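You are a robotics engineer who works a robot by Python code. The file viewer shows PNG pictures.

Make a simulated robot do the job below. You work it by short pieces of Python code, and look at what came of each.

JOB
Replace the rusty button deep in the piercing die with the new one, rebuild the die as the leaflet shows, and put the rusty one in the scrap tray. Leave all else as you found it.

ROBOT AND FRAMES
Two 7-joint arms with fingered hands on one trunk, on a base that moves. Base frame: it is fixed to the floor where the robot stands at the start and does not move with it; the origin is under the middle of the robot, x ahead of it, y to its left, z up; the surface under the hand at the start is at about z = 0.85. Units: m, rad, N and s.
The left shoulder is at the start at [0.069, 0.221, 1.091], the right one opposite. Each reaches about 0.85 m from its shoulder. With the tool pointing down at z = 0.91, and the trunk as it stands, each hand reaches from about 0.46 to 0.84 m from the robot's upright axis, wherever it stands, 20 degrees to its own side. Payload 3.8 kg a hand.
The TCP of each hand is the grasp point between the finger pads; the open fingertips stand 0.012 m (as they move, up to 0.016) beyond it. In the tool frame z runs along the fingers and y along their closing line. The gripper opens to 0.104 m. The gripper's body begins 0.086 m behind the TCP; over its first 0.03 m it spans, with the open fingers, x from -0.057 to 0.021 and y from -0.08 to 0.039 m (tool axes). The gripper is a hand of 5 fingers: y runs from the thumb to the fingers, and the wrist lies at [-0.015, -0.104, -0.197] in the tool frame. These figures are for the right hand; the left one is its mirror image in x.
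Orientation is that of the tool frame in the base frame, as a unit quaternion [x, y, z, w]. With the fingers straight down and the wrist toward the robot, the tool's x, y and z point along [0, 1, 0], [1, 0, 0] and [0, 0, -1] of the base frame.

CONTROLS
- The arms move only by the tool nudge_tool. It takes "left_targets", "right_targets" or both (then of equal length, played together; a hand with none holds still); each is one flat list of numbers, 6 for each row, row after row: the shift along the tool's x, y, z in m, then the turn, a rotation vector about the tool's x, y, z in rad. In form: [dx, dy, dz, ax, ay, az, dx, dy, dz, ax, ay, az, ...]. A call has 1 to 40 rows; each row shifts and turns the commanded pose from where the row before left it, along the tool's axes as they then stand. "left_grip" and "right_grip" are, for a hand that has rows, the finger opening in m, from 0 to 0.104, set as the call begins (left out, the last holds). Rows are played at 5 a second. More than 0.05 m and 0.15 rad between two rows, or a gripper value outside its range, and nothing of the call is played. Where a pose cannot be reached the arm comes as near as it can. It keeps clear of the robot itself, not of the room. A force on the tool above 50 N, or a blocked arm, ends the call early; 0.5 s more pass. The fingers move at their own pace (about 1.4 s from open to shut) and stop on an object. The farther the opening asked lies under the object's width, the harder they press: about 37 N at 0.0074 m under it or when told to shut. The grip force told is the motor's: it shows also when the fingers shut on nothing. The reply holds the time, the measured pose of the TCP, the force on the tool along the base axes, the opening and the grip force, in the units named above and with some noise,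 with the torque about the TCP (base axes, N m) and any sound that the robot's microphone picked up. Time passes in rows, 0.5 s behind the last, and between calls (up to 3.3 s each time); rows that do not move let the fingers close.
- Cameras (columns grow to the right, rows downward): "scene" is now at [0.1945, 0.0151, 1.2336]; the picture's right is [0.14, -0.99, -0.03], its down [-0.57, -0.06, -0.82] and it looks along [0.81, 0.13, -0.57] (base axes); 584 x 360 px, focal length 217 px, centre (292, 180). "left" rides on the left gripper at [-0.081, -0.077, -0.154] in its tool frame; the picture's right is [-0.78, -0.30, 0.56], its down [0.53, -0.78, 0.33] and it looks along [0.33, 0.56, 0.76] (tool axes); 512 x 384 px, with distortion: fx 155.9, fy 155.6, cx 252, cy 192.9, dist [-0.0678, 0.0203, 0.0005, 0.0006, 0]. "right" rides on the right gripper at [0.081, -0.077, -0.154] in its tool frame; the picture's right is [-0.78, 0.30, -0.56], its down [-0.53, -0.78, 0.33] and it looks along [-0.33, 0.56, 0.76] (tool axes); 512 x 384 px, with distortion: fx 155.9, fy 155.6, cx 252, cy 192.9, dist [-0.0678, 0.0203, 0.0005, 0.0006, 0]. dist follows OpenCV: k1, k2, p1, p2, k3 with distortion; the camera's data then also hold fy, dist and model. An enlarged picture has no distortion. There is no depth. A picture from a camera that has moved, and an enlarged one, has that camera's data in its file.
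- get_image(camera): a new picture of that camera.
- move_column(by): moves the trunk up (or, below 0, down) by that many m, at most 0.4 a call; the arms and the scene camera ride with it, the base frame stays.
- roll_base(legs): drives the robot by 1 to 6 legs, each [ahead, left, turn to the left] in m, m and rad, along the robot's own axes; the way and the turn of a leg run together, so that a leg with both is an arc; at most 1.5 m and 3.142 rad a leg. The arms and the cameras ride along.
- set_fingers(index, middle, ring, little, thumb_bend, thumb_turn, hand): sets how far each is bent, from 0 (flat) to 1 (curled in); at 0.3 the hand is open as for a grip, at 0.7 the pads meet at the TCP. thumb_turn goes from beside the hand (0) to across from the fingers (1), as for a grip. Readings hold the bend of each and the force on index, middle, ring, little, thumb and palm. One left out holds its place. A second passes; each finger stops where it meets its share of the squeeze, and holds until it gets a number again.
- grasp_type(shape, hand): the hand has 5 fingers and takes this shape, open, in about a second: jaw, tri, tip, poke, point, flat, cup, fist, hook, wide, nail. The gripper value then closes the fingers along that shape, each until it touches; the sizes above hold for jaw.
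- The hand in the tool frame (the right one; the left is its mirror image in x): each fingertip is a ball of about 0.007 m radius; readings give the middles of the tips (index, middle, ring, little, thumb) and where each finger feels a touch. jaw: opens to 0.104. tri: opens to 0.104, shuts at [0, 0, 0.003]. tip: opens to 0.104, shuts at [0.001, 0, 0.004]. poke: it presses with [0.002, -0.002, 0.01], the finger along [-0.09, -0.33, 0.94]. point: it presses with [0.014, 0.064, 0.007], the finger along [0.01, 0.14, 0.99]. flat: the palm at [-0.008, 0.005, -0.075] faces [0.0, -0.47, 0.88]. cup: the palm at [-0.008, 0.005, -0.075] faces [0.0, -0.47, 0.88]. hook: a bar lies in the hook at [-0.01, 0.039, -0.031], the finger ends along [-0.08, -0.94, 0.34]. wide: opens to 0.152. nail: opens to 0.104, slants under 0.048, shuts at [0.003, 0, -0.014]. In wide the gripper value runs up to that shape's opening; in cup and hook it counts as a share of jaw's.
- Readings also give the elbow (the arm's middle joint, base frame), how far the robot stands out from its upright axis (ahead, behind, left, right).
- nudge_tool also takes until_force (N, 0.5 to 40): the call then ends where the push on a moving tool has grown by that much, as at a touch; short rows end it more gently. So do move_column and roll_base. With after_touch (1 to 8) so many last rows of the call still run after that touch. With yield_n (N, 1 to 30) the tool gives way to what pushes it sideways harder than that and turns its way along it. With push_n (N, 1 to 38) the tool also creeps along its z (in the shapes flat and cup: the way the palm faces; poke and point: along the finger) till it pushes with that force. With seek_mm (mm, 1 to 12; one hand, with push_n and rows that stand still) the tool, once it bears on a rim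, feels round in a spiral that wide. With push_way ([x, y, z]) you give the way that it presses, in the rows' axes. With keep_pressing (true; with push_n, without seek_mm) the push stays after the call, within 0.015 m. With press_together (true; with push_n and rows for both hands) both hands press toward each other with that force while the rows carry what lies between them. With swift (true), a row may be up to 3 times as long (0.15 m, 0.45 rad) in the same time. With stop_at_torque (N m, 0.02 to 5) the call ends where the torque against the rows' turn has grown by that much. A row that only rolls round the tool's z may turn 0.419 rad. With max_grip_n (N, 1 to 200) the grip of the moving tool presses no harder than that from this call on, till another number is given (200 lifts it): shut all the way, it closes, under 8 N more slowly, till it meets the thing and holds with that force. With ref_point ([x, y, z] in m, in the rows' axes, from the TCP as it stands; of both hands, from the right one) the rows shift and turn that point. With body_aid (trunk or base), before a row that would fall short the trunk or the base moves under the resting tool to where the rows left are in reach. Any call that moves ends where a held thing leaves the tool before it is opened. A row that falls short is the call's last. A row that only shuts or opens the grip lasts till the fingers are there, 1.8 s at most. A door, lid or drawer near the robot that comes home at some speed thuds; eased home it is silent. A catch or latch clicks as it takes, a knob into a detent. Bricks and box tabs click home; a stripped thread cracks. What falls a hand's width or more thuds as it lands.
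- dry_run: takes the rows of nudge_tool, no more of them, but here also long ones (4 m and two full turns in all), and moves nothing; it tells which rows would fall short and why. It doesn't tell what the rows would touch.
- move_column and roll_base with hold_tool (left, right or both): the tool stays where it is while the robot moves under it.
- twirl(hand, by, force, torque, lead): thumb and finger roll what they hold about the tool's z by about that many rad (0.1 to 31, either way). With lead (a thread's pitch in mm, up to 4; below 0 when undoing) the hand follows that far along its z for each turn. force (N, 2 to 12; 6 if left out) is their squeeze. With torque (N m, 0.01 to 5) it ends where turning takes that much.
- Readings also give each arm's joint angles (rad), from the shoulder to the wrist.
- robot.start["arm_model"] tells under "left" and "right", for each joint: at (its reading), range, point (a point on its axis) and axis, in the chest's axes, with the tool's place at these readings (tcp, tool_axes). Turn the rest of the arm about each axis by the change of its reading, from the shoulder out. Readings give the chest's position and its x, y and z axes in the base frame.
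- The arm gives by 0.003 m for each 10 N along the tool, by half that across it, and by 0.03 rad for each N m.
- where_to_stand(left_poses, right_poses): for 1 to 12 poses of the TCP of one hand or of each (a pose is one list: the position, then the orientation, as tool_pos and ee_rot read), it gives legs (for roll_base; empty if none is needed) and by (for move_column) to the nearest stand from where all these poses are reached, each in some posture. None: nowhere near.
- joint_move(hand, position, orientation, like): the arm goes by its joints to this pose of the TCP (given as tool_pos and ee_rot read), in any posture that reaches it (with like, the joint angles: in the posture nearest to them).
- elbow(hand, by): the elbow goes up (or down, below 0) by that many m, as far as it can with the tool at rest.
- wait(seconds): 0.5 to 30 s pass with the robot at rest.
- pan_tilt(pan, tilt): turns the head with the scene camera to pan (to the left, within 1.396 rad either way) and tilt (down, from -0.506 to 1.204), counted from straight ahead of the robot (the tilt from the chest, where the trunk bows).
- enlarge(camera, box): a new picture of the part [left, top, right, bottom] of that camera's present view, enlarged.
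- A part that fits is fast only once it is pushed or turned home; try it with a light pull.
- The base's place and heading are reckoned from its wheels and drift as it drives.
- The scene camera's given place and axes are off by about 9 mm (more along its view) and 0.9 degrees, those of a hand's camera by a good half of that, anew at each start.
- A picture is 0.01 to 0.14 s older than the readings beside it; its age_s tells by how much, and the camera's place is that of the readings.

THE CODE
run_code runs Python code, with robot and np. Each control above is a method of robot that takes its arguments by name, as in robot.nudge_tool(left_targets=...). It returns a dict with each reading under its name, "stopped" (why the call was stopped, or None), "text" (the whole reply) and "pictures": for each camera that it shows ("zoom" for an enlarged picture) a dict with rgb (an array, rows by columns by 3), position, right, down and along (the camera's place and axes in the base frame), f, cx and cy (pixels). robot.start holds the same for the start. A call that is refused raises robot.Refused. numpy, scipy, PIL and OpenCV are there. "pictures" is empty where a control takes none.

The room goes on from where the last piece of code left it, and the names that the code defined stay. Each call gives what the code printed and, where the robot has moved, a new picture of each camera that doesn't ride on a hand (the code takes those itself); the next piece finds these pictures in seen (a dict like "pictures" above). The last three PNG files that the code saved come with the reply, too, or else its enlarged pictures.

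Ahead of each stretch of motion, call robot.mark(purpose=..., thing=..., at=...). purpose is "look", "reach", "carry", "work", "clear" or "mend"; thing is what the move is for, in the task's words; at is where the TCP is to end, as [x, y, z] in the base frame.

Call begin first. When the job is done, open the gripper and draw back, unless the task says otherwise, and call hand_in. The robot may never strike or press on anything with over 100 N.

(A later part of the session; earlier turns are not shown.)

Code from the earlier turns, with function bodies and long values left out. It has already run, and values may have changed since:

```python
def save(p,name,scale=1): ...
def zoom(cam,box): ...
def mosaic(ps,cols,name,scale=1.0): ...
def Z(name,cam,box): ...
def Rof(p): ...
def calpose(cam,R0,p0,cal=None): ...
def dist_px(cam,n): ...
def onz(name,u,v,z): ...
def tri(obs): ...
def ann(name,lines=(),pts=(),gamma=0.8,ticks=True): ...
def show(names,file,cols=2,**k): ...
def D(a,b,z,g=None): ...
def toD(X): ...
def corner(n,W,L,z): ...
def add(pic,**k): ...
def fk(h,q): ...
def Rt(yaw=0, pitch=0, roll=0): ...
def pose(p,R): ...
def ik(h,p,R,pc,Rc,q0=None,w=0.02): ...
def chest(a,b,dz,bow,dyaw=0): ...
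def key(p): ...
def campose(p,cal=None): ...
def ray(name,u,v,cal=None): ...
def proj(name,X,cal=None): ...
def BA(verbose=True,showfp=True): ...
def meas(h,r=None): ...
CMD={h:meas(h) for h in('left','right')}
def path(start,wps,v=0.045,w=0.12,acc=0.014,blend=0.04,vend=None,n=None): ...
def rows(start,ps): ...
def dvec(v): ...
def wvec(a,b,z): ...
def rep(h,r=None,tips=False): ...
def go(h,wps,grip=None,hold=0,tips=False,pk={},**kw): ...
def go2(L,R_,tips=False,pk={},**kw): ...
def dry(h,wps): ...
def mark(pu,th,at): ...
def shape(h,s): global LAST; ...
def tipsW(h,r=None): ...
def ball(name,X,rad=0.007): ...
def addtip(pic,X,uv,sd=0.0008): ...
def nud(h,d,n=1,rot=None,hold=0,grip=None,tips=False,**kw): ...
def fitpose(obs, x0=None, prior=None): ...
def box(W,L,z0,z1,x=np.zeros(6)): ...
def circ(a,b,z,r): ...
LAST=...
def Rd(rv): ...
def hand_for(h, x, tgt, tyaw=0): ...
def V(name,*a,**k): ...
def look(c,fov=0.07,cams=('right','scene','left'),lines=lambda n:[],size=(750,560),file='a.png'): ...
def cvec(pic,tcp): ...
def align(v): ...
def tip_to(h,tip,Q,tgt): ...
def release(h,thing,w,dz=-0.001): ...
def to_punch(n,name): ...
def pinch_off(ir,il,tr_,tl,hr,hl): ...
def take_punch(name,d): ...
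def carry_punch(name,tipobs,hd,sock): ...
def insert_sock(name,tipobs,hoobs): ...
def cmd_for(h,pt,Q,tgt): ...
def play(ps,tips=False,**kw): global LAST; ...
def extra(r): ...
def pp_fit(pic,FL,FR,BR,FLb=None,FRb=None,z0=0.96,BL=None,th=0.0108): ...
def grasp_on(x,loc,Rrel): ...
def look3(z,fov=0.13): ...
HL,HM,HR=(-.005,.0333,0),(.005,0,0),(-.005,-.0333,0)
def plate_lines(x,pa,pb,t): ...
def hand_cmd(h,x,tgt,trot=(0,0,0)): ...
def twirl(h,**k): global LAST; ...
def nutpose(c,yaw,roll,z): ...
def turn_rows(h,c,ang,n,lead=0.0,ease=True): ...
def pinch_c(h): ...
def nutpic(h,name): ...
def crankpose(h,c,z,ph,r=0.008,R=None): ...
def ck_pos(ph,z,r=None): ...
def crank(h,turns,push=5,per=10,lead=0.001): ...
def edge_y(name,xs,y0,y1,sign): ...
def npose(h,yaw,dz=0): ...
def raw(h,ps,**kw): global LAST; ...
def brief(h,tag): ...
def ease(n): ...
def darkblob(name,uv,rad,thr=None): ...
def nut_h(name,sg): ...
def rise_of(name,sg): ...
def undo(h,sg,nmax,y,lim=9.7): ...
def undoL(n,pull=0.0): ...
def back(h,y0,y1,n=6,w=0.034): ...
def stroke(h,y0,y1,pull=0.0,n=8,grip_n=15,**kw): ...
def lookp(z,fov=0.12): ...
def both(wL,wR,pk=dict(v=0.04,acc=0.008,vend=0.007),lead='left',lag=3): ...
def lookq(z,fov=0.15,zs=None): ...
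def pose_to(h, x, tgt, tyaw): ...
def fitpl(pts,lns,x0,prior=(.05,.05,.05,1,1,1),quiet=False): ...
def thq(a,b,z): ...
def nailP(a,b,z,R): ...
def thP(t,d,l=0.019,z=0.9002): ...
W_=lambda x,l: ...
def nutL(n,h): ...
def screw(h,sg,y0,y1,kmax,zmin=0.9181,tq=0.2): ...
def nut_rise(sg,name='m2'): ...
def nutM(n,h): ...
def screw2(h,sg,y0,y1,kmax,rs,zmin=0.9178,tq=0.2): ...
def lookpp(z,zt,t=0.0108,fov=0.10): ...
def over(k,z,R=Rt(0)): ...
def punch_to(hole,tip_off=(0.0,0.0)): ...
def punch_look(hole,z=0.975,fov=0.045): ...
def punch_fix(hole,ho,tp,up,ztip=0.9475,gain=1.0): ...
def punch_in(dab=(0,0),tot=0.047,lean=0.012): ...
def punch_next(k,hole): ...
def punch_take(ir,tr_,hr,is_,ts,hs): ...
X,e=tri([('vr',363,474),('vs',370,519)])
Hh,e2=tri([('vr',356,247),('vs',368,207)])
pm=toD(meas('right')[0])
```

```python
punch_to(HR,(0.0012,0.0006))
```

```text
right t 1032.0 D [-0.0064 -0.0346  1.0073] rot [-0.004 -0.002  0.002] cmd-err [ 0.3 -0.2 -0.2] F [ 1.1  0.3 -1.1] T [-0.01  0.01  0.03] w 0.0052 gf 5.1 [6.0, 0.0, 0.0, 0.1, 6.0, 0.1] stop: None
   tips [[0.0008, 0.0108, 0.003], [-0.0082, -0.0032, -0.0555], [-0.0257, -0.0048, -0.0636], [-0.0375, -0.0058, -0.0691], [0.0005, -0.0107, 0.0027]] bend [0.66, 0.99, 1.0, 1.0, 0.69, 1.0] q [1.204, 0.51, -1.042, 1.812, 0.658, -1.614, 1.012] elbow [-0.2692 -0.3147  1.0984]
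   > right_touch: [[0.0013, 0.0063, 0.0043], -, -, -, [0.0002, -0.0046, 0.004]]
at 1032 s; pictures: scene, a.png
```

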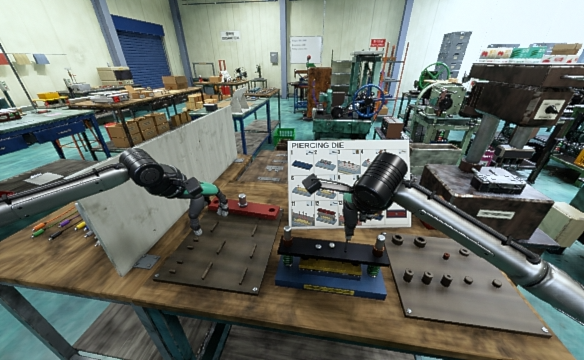

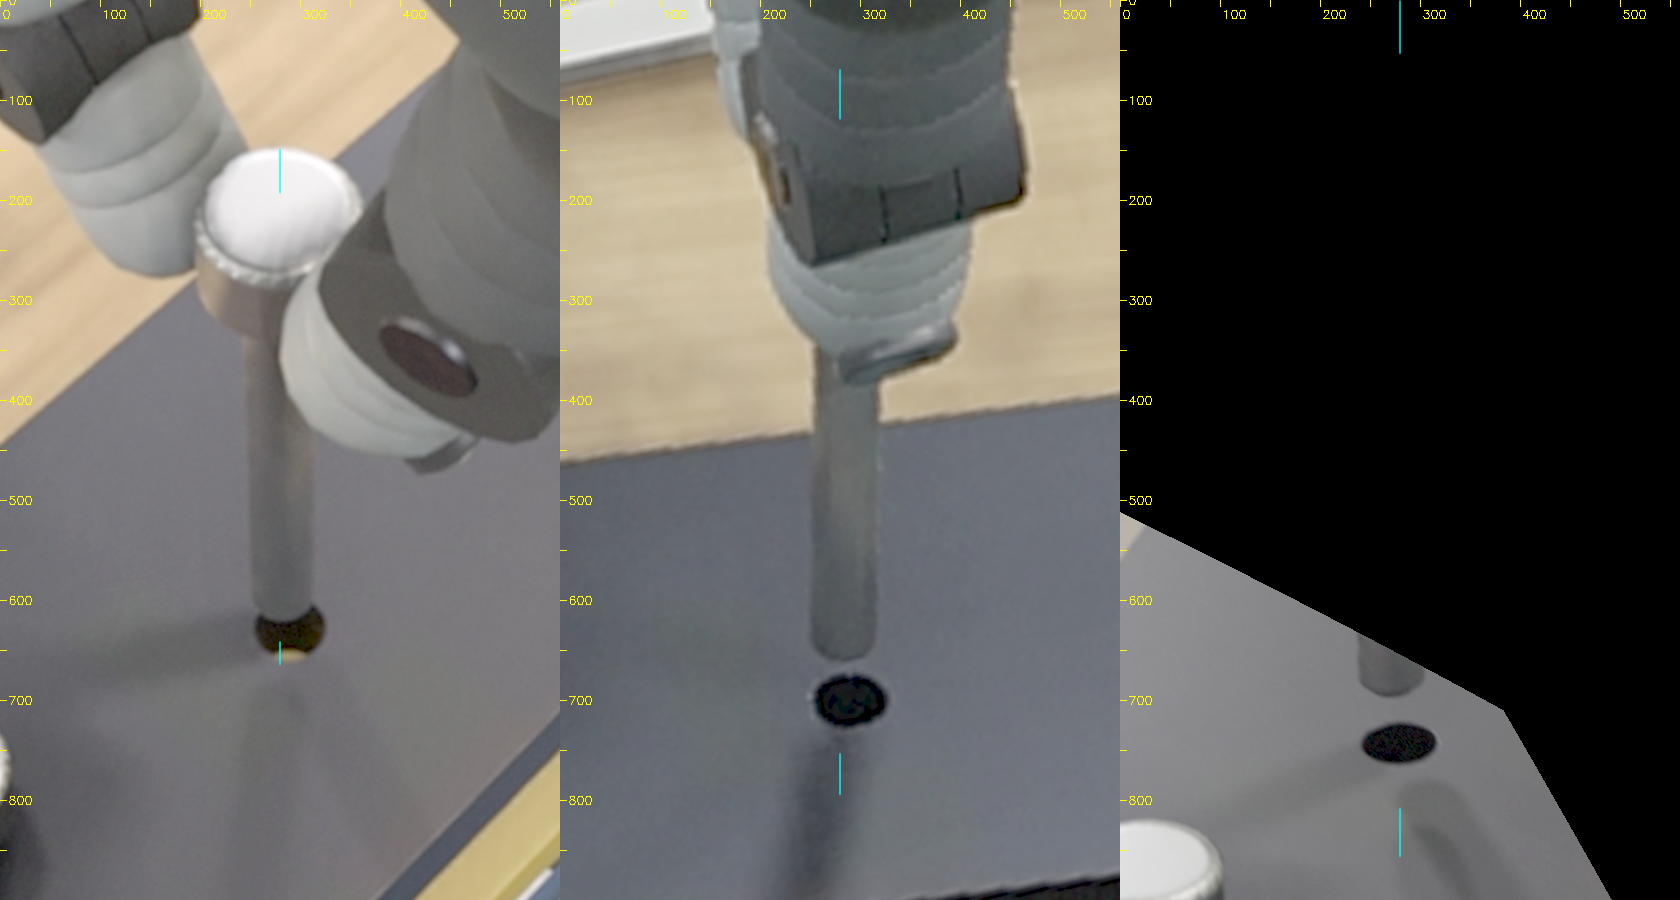

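```python
pn,Rn=punch_fix(HR,{'vr':(290,631),'vs':(290,700),'vl':(279,742)},{'vr':(282,595),'vs':(283,638),'vl':(271,679)},{'vr':(278,222),'vs':(287,400)},ztip=0.9485)
print(toD(pn),toD(CMD['right'][0]))
mark('carry','right punch over its hole',pn)
p,R=CMD['right']
play({'right':[((p+pn)/2,Rn),(pn,Rn)]},tips=True)
punch_look(HR,0.958,0.035)
```

```text
tip [-0.0044 -0.0329  0.9526] [0.0001 0.0001 0.0002] lean of top [ 0.015 -0.013]
[-0.0081 -0.0342  1.0033] [-0.0066 -0.0345  1.0074]
right t 1033.1 D [-0.009  -0.0348  1.0053] rot [-0.015 -0.017  0.002] cmd-err [-0.9 -0.6  2. ] F [-0.4  0.2 -1.2] T [-0.02 -0.02 -0.01] w 0.0052 gf 5.1 [6.0, 0.0, 0.1, 0.1, 6.0, 0.0] stop: None
   tips [[0.0008, 0.0108, 0.003], [-0.0082, -0.0032, -0.0555], [-0.0257, -0.0048, -0.0636], [-0.0375, -0.0058, -0.0691], [0.0005, -0.0107, 0.0027]] bend [0.66, 0.99, 1.0, 1.0, 0.69, 1.0] q [1.197, 0.515, -1.052, 1.829, 0.635, -1.613, 1.021] elbow [-0.2703 -0.3183  1.0973]
   > right_touch: [[0.0006, 0.0061, 0.0041], -, -, -, [0.0001, -0.0054, 0.0041]]
at 1033 s; pictures: scene, a.png
```

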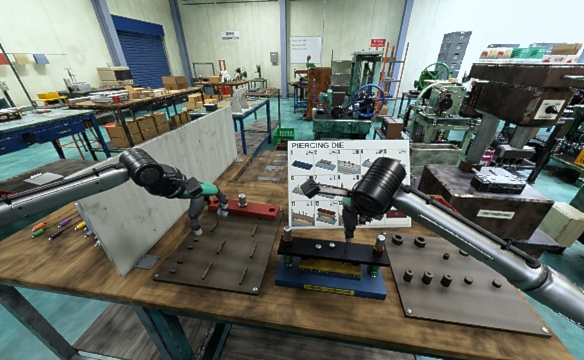

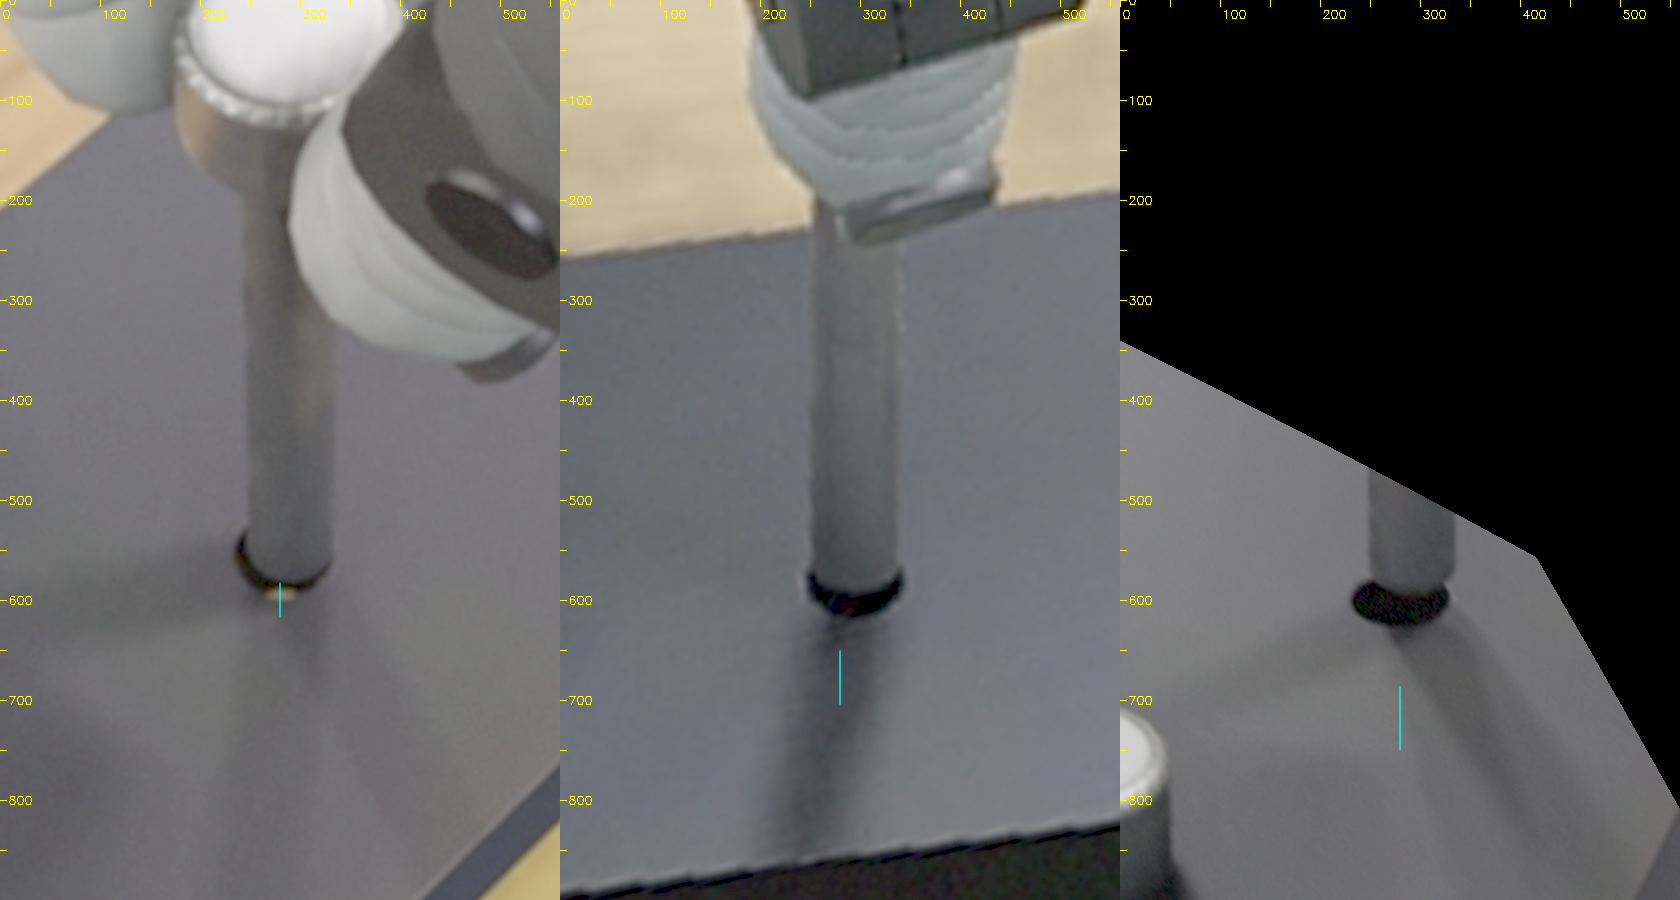

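```python
nud('right',(0.0006,0.0001,-0.0008))
punch_look(HR,0.958,0.035)
```

```text
right t 1033.8 D [-0.0075 -0.0332  1.0027] rot [-0.015 -0.017  0.002] cmd-err [ 0.3  1.1 -0.5] F [-0.  -0.2 -1. ] T [-0.01 -0.01  0.02] w 0.0053 gf 4.7 [6.1, 0.1, 0.0, 0.0, 6.2, 0.0] stop: None
   > right_touch: [[0.0006, 0.0054, 0.004], -, -, -, [0.0021, -0.0053, 0.0034]]
at 1034 s; pictures: scene, a.png
```

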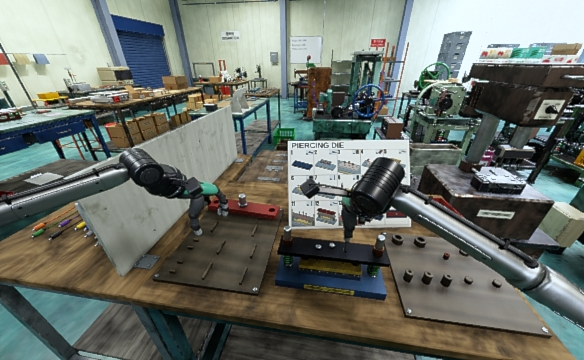

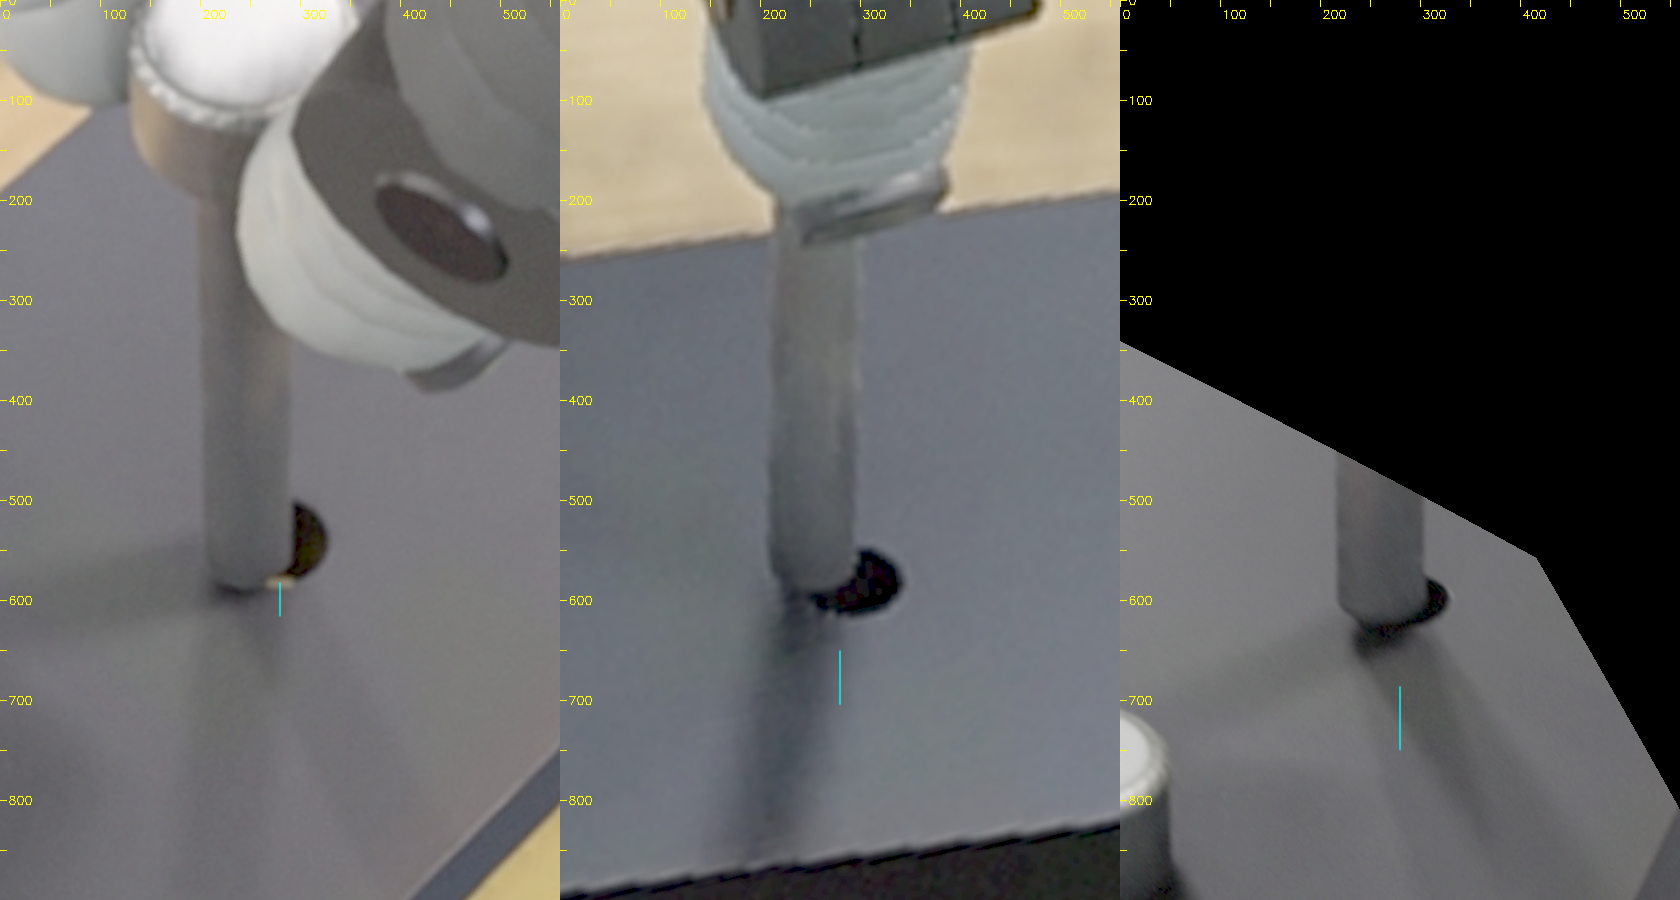

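```python
nud('right',(-0.0004,-0.0016,0.0),hold=1)
punch_look(HR,0.958,0.035)
```

```text
right t 1034.3 D [-0.0079 -0.0347  1.0037] rot [-0.015 -0.017  0.002] cmd-err [0.1 0.8 0.7] F [ 0.3 -0.   0.3] T [ 0.01 -0.05  0.02] w 0.0053 gf 5.1 [6.1, 0.0, 0.0, 0.0, 6.2, 0.0] stop: None
   > right_touch: [[0.001, 0.0062, 0.0048], -, -, -, [0.0026, -0.0052, 0.0037]]
at 1034 s; pictures: scene, a.png
```

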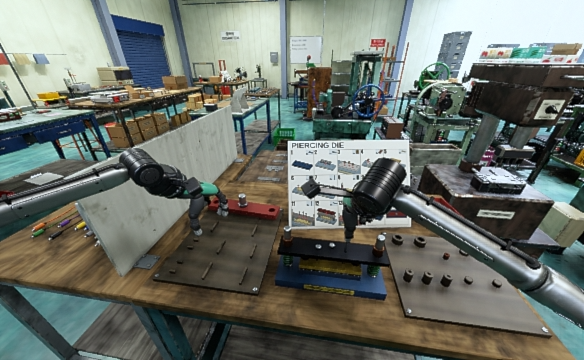

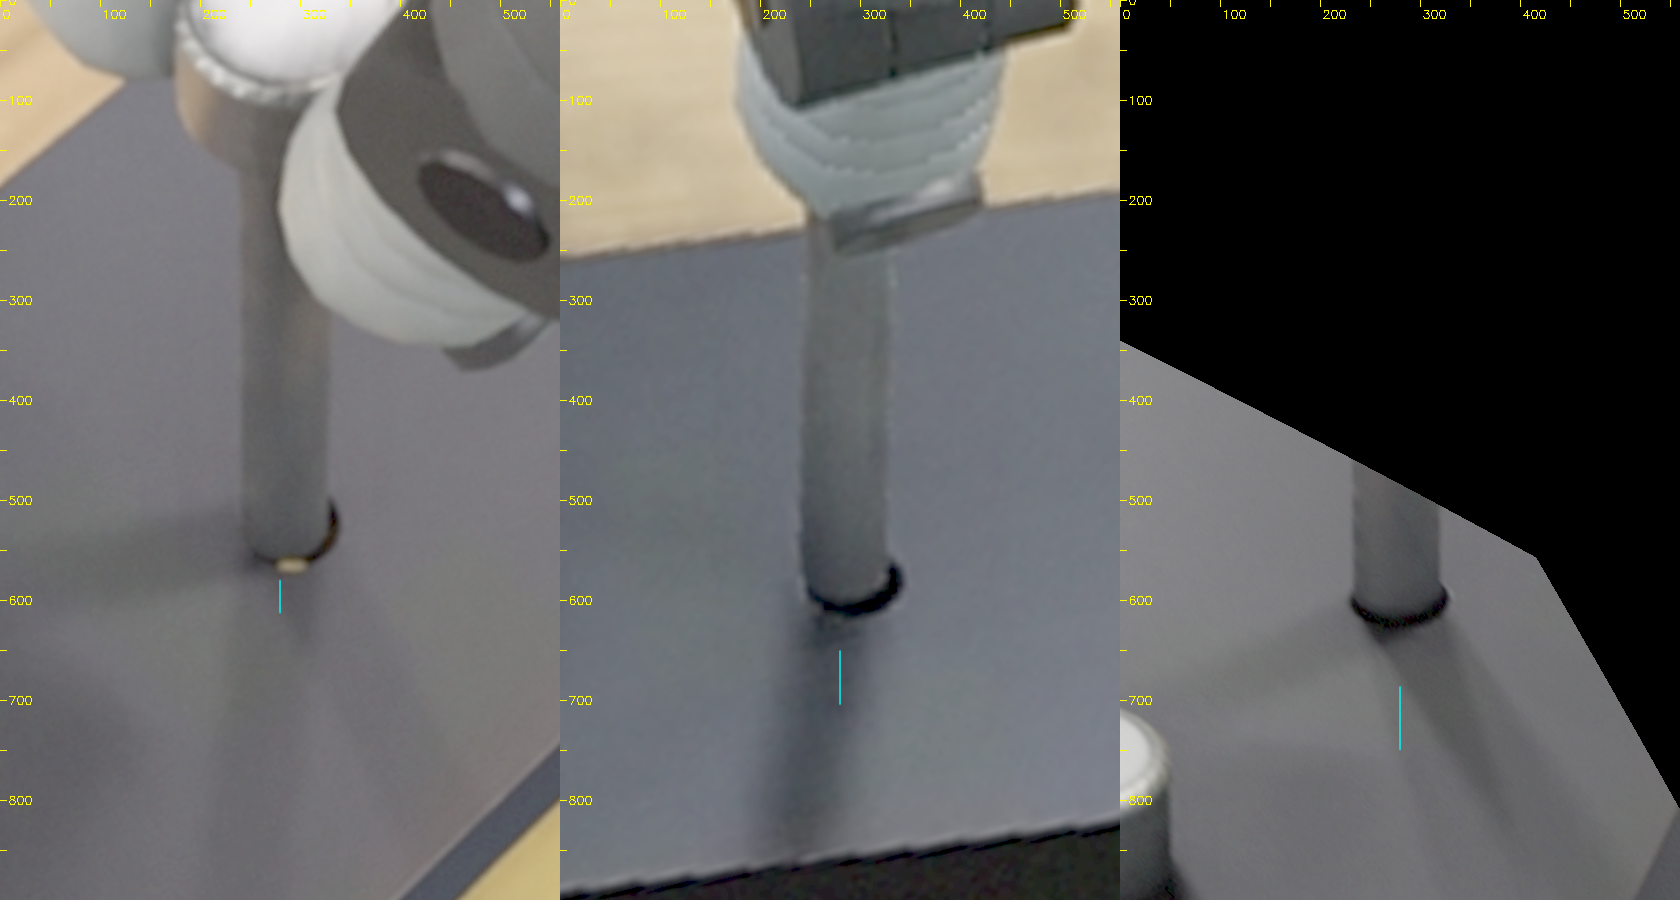

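```python
r=punch_in(dab=(-0.0001,-0.0006),tot=0.046,lean=0.0)
punch_look(HR,0.955,0.045)
```

```text
right t 1037.5 D [-0.0078 -0.0368  0.968 ] rot [-0.013 -0.015  0.002] cmd-err [ 0.3 -0.7 10.7] F [-0.2  1.6 -0.4] T [-0.   -0.02  0.02] w 0.005 gf 4.6 [6.3, 0.0, 0.1, 0.0, 5.8, 0.0] stop: stopped in row 14 (right hand): the force on the tool changed by as much as was asked; the commanded pose now lies on the row's line, as far along as the tool got
   tips [[0.0008, 0.0108, 0.003], [-0.0082, -0.0032, -0.0555], [-0.0257, -0.0048, -0.0636], [-0.0375, -0.0058, -0.0691], [0.0013, -0.0113, 0.0033]] bend [0.66, 0.99, 1.0, 1.0, 0.68, 1.0] q [1.129, 0.532, -1.08, 1.826, 0.579, -1.546, 1.035] elbow [-0.28   -0.3253  1.0785]
   > right_touch: [[0.0008, 0.0077, 0.004], -, -, -, [0.0013, -0.0047, 0.0026]]
at 1038 s; pictures: scene, a.png
```

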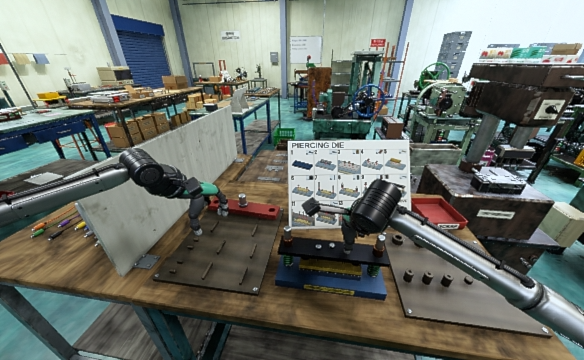

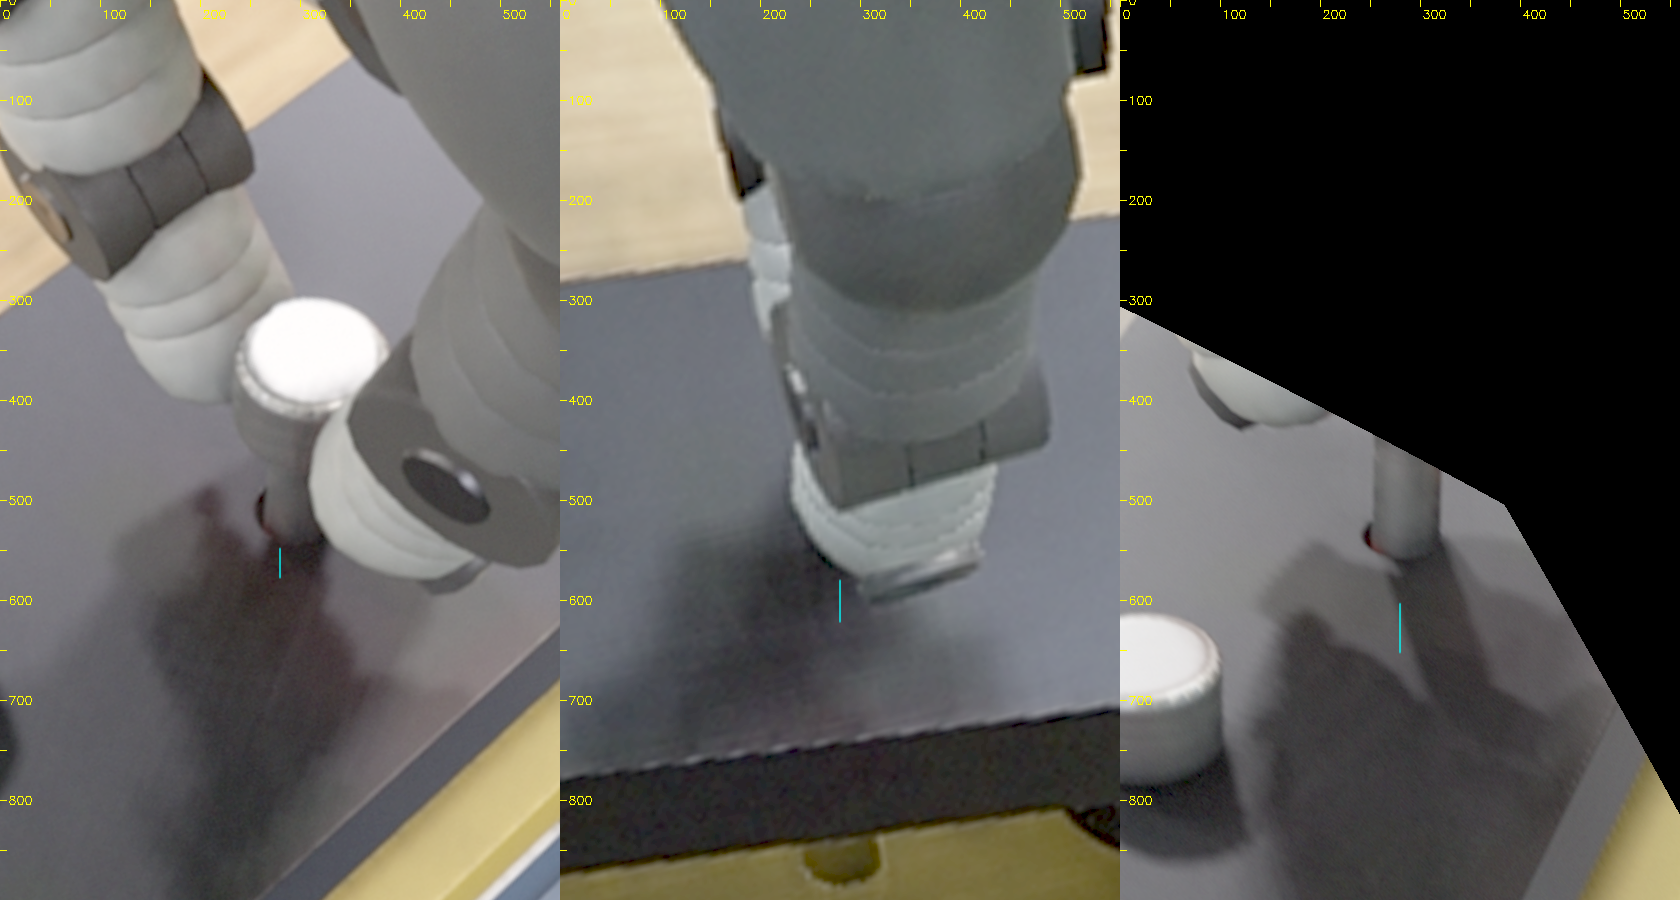

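```python
CMD['right']=(meas('right')[0],CMD['right'][1])
p,R=CMD['right']
ps=[(p+wvec(0.0005,0.0011,-z),R) for z in (0.0015,0.0035,0.0055,0.007,0.0085)]
mark('carry','punch down its hole',ps[-1][0])
play({'right':ps},until_force=3.0,tips=True)
punch_look(HR,0.955,0.045)
```

```text
right t 1039.3 D [-0.0067 -0.0365  0.9612] rot [-0.015 -0.017  0.002] cmd-err [ 0.6 -0.7  1.7] F [ 0.2 -0.3  2. ] T [0.02 0.01 0.01] w 0.0031 gf 5.0 [6.2, 0.0, 0.0, 0.0, 6.3, 0.1] stop: stopped in row 5 (right hand): the force on the tool changed by as much as was asked; the commanded pose now lies on the row's line, as far along as the tool got
   tips [[0.0008, 0.0108, 0.003], [-0.0082, -0.0032, -0.0555], [-0.0257, -0.0048, -0.0636], [-0.0375, -0.0058, -0.0691], [0.0005, -0.0106, 0.0042]] bend [0.66, 0.99, 1.0, 1.0, 0.69, 1.0] q [1.122, 0.527, -1.086, 1.817, 0.569, -1.538, 1.037] elbow [-0.2802 -0.3228  1.0794]
   > right_touch: [[0.0016, 0.0061, 0.0039], -, -, -, [0.001, -0.0063, 0.0036]]
at 1039 s; pictures: scene, a.png
```

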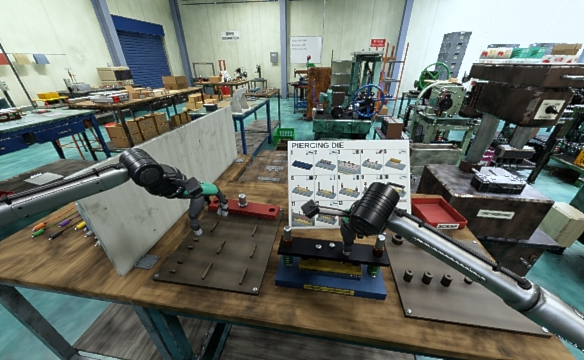

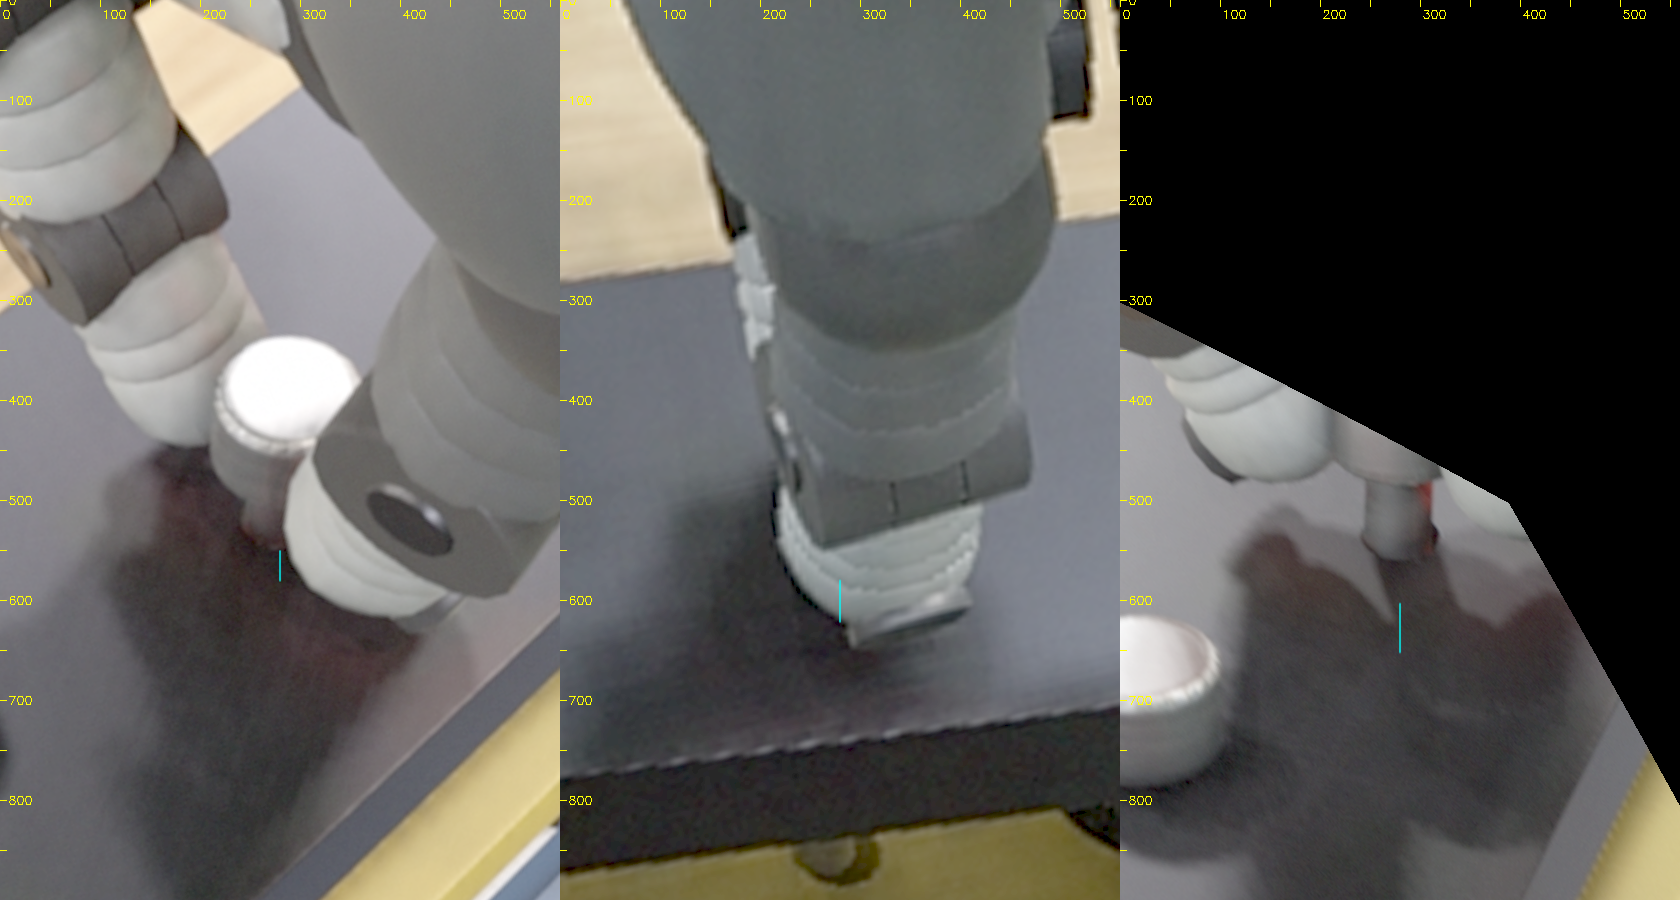

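```python
V('q1','scene',D(-0.005,-0.033,0.905),0.035,(750,560)); V('q2','scene',D(0.0,0.0,0.915),0.14,(750,560))
V('vr','right',D(-0.005,-0.033,0.905),0.05,(750,560)); V('vl','left',D(-0.005,-0.033,0.905),0.05,(750,560))
mosaic([ann(n,gamma=.5) for n in ('q1','q2','vr','vl')],2,'a.png')
```

```text
at 1039 s; pictures: a.png
```

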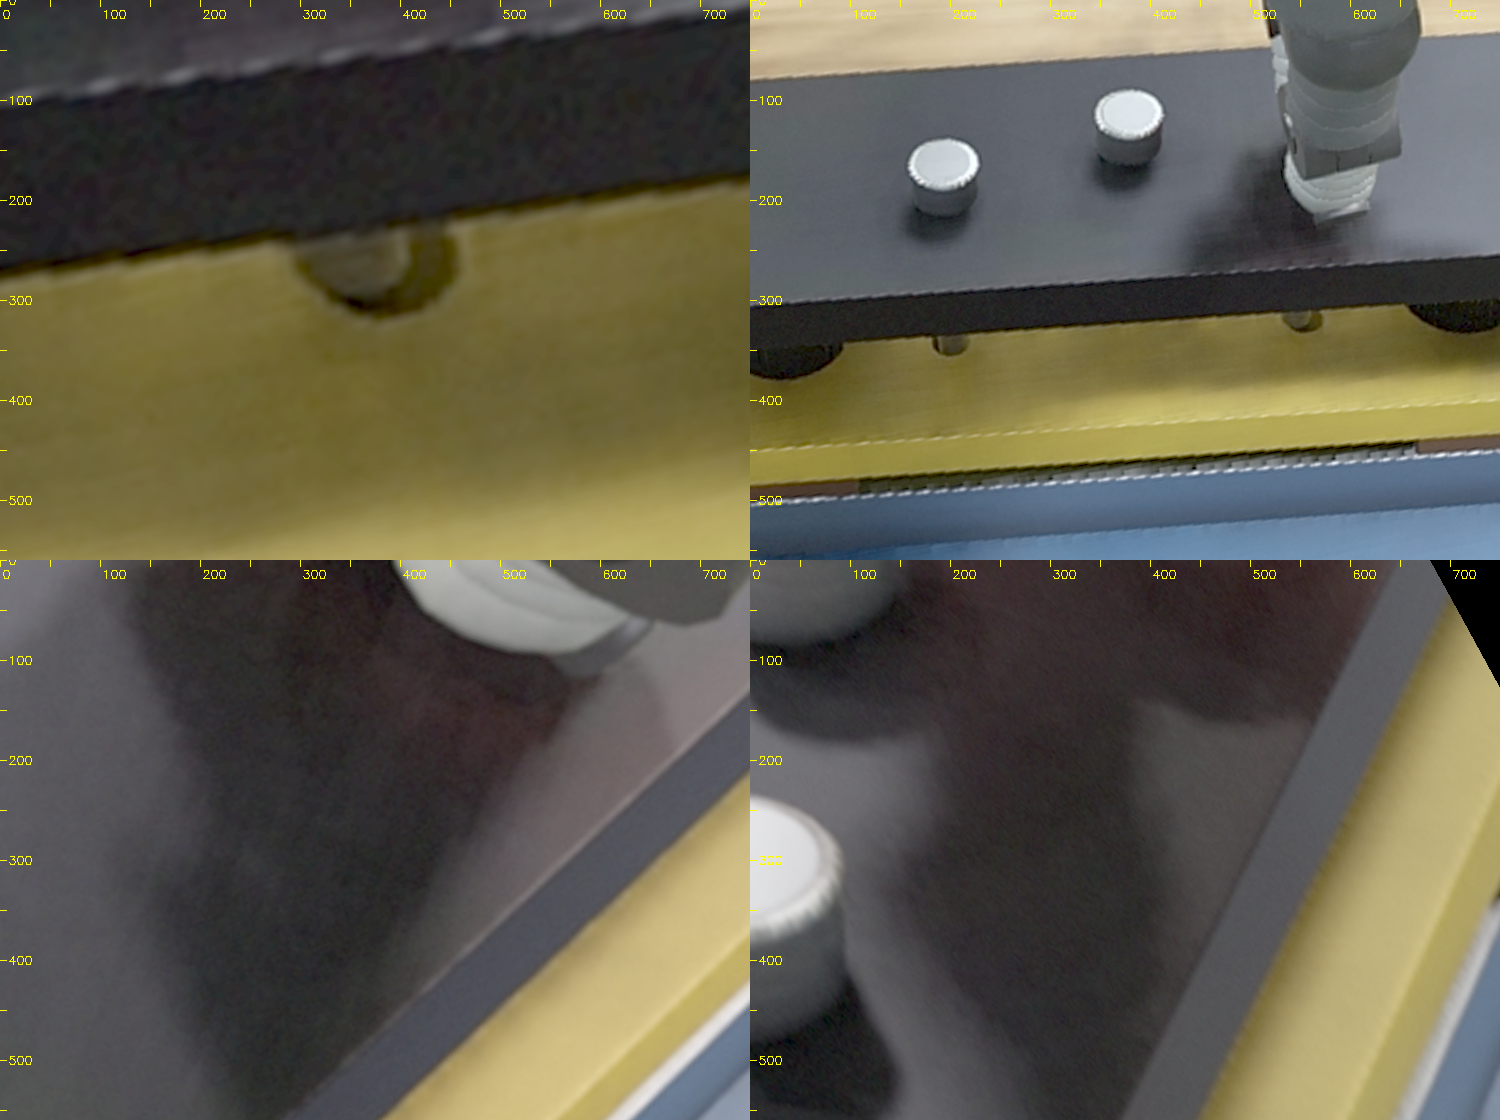

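```python
p,R=meas('right'); R=CMD['right'][1]; p=p+wvec(-0.0003,0.0004,0)
c=D(-0.005,-0.034,0.9405)
def rr(t,dz): Q=Rd((-t,0,0)); return (c+Q@(p-c)+[0,0,dz],Q@R)
ps=[rr(0.016,0.0006),rr(0.032,0.0004),rr(0.032,-0.001),rr(0.032,-0.0025),rr(0.032,-0.004)]
mark('carry','punch into the stripper',ps[-1][0])
play({'right':ps},until_force=4.0,tips=True)
V('q1','scene',D(-0.005,-0.033,0.905),0.035,(750,560)); V('q2','scene',D(0.0,0.0,0.915),0.14,(750,560))
V('vr','right',D(-0.005,-0.033,0.95),0.05,(750,560)); V('vl','left',D(-0.005,-0.033,0.95),0.05,(750,560))
mosaic([ann(n,gamma=.5) for n in ('q1','q2','vr','vl')],2,'a.png')
```

```text
right t 1041.1 D [-0.0079 -0.0341  0.9602] rot [-0.042 -0.016  0.004] cmd-err [-1.   1.4  2.9] F [ 0.3 -0.   0.5] T [-0.02 -0.01  0.02] w 0.0031 gf 4.2 [6.1, 0.0, 0.0, 0.0, 7.3, 0.0] stop: stopped in row 5 (right hand): the force on the tool changed by as much as was asked; the commanded pose now lies on the row's line, as far along as the tool got
   tips [[0.0008, 0.0108, 0.003], [-0.0082, -0.0032, -0.0555], [-0.0257, -0.0048, -0.0636], [-0.0375, -0.0058, -0.0691], [0.0005, -0.0106, 0.0042]] bend [0.65, 0.99, 1.0, 1.0, 0.69, 1.0] q [1.129, 0.513, -1.101, 1.81, 0.552, -1.559, 1.033] elbow [-0.2758 -0.316   1.0779]
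   > right_touch: [[0.0005, 0.0058, 0.0041], -, -, -, [0.0008, -0.0061, 0.0047]]
at 1041 s; pictures: scene, a.png
```

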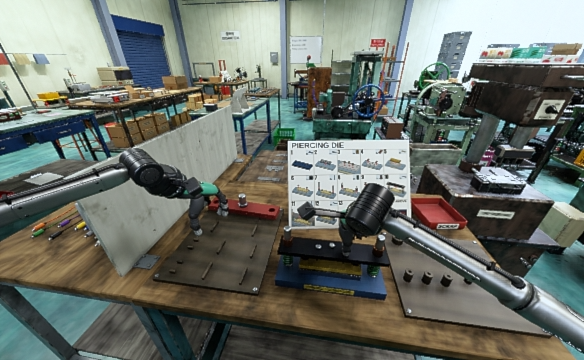

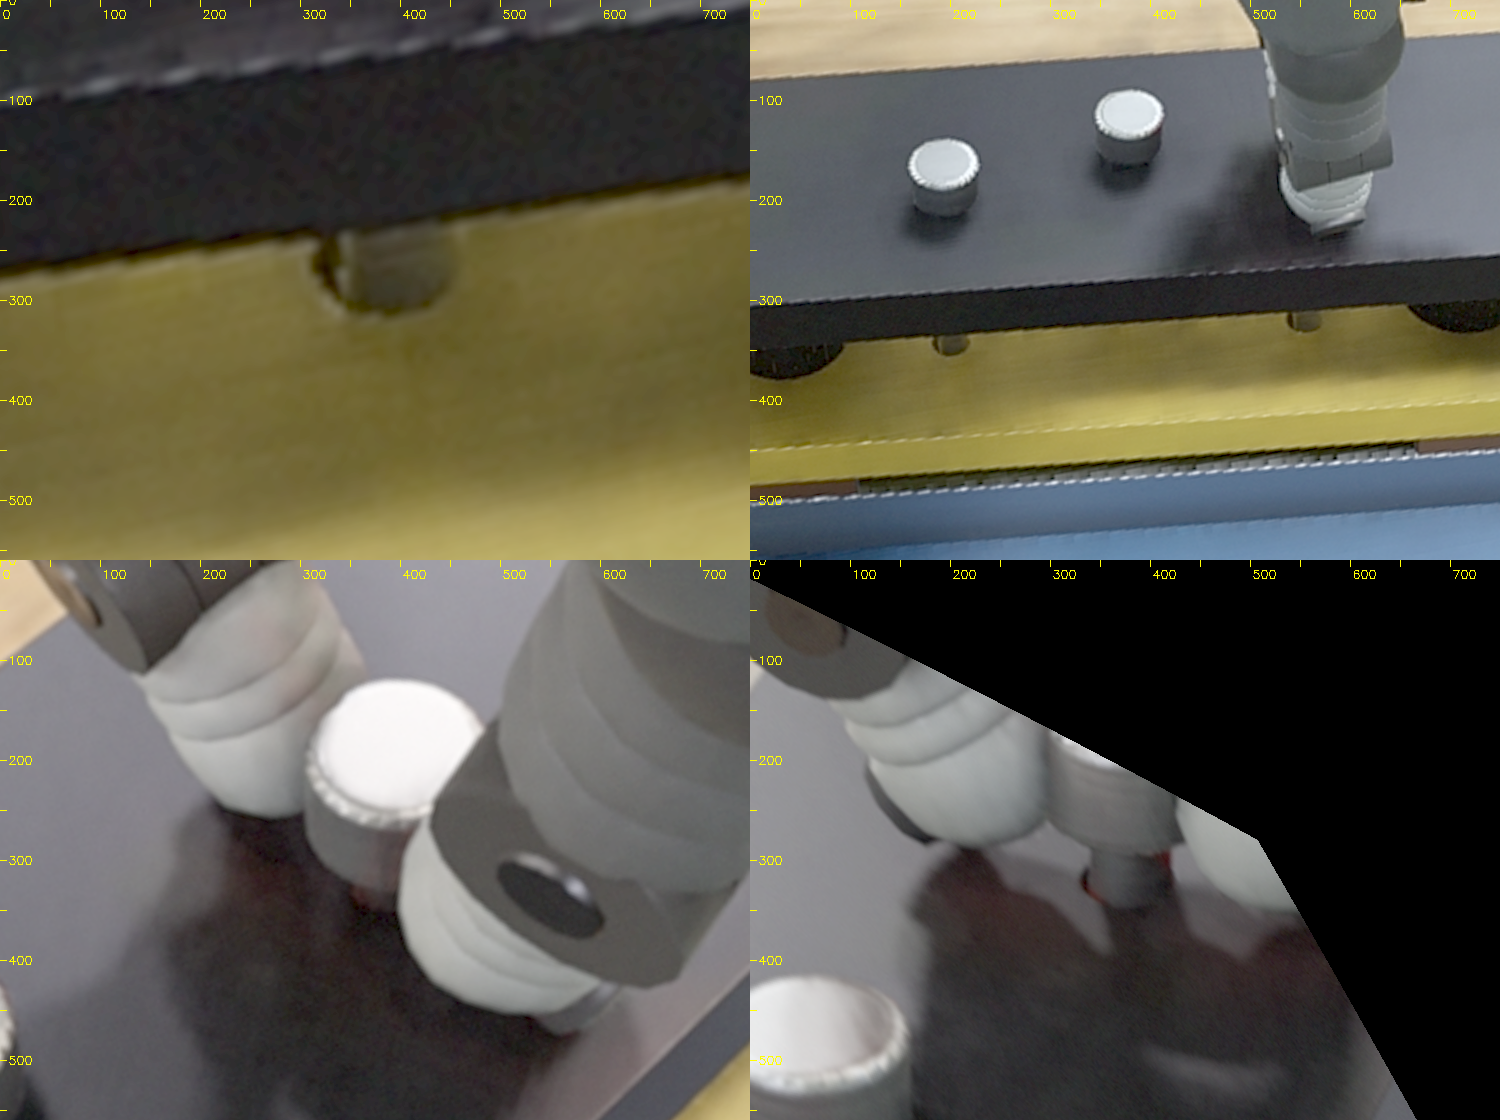

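```python
CMD['right']=meas('right')
release('right','punch in its hole',0.024,dz=0.0012)
V('q1','scene',D(-0.005,-0.033,0.905),0.035,(750,560)); V('q2','scene',D(0.0,0.0,0.915),0.14,(750,560))
V('vr','right',D(-0.005,-0.02,0.95),0.07,(750,560)); V('vl','left',D(-0.005,-0.033,0.95),0.05,(750,560))
mosaic([ann(n,gamma=.5) for n in ('q1','q2','vr','vl')],2,'a.png')
```

```text
right t 1042.0 D [-0.0074 -0.0335  0.9618] rot [-0.043 -0.021  0.002] cmd-err [0.5 0.6 0.4] F [ 0.4 -0.7  0.2] T [0.01 0.01 0.04] w 0.0113 gf 0.0 [0.0, 0.0, 0.1, 0.0, 0.0, 0.0] stop: None
at 1042 s; pictures: scene, a.png
```

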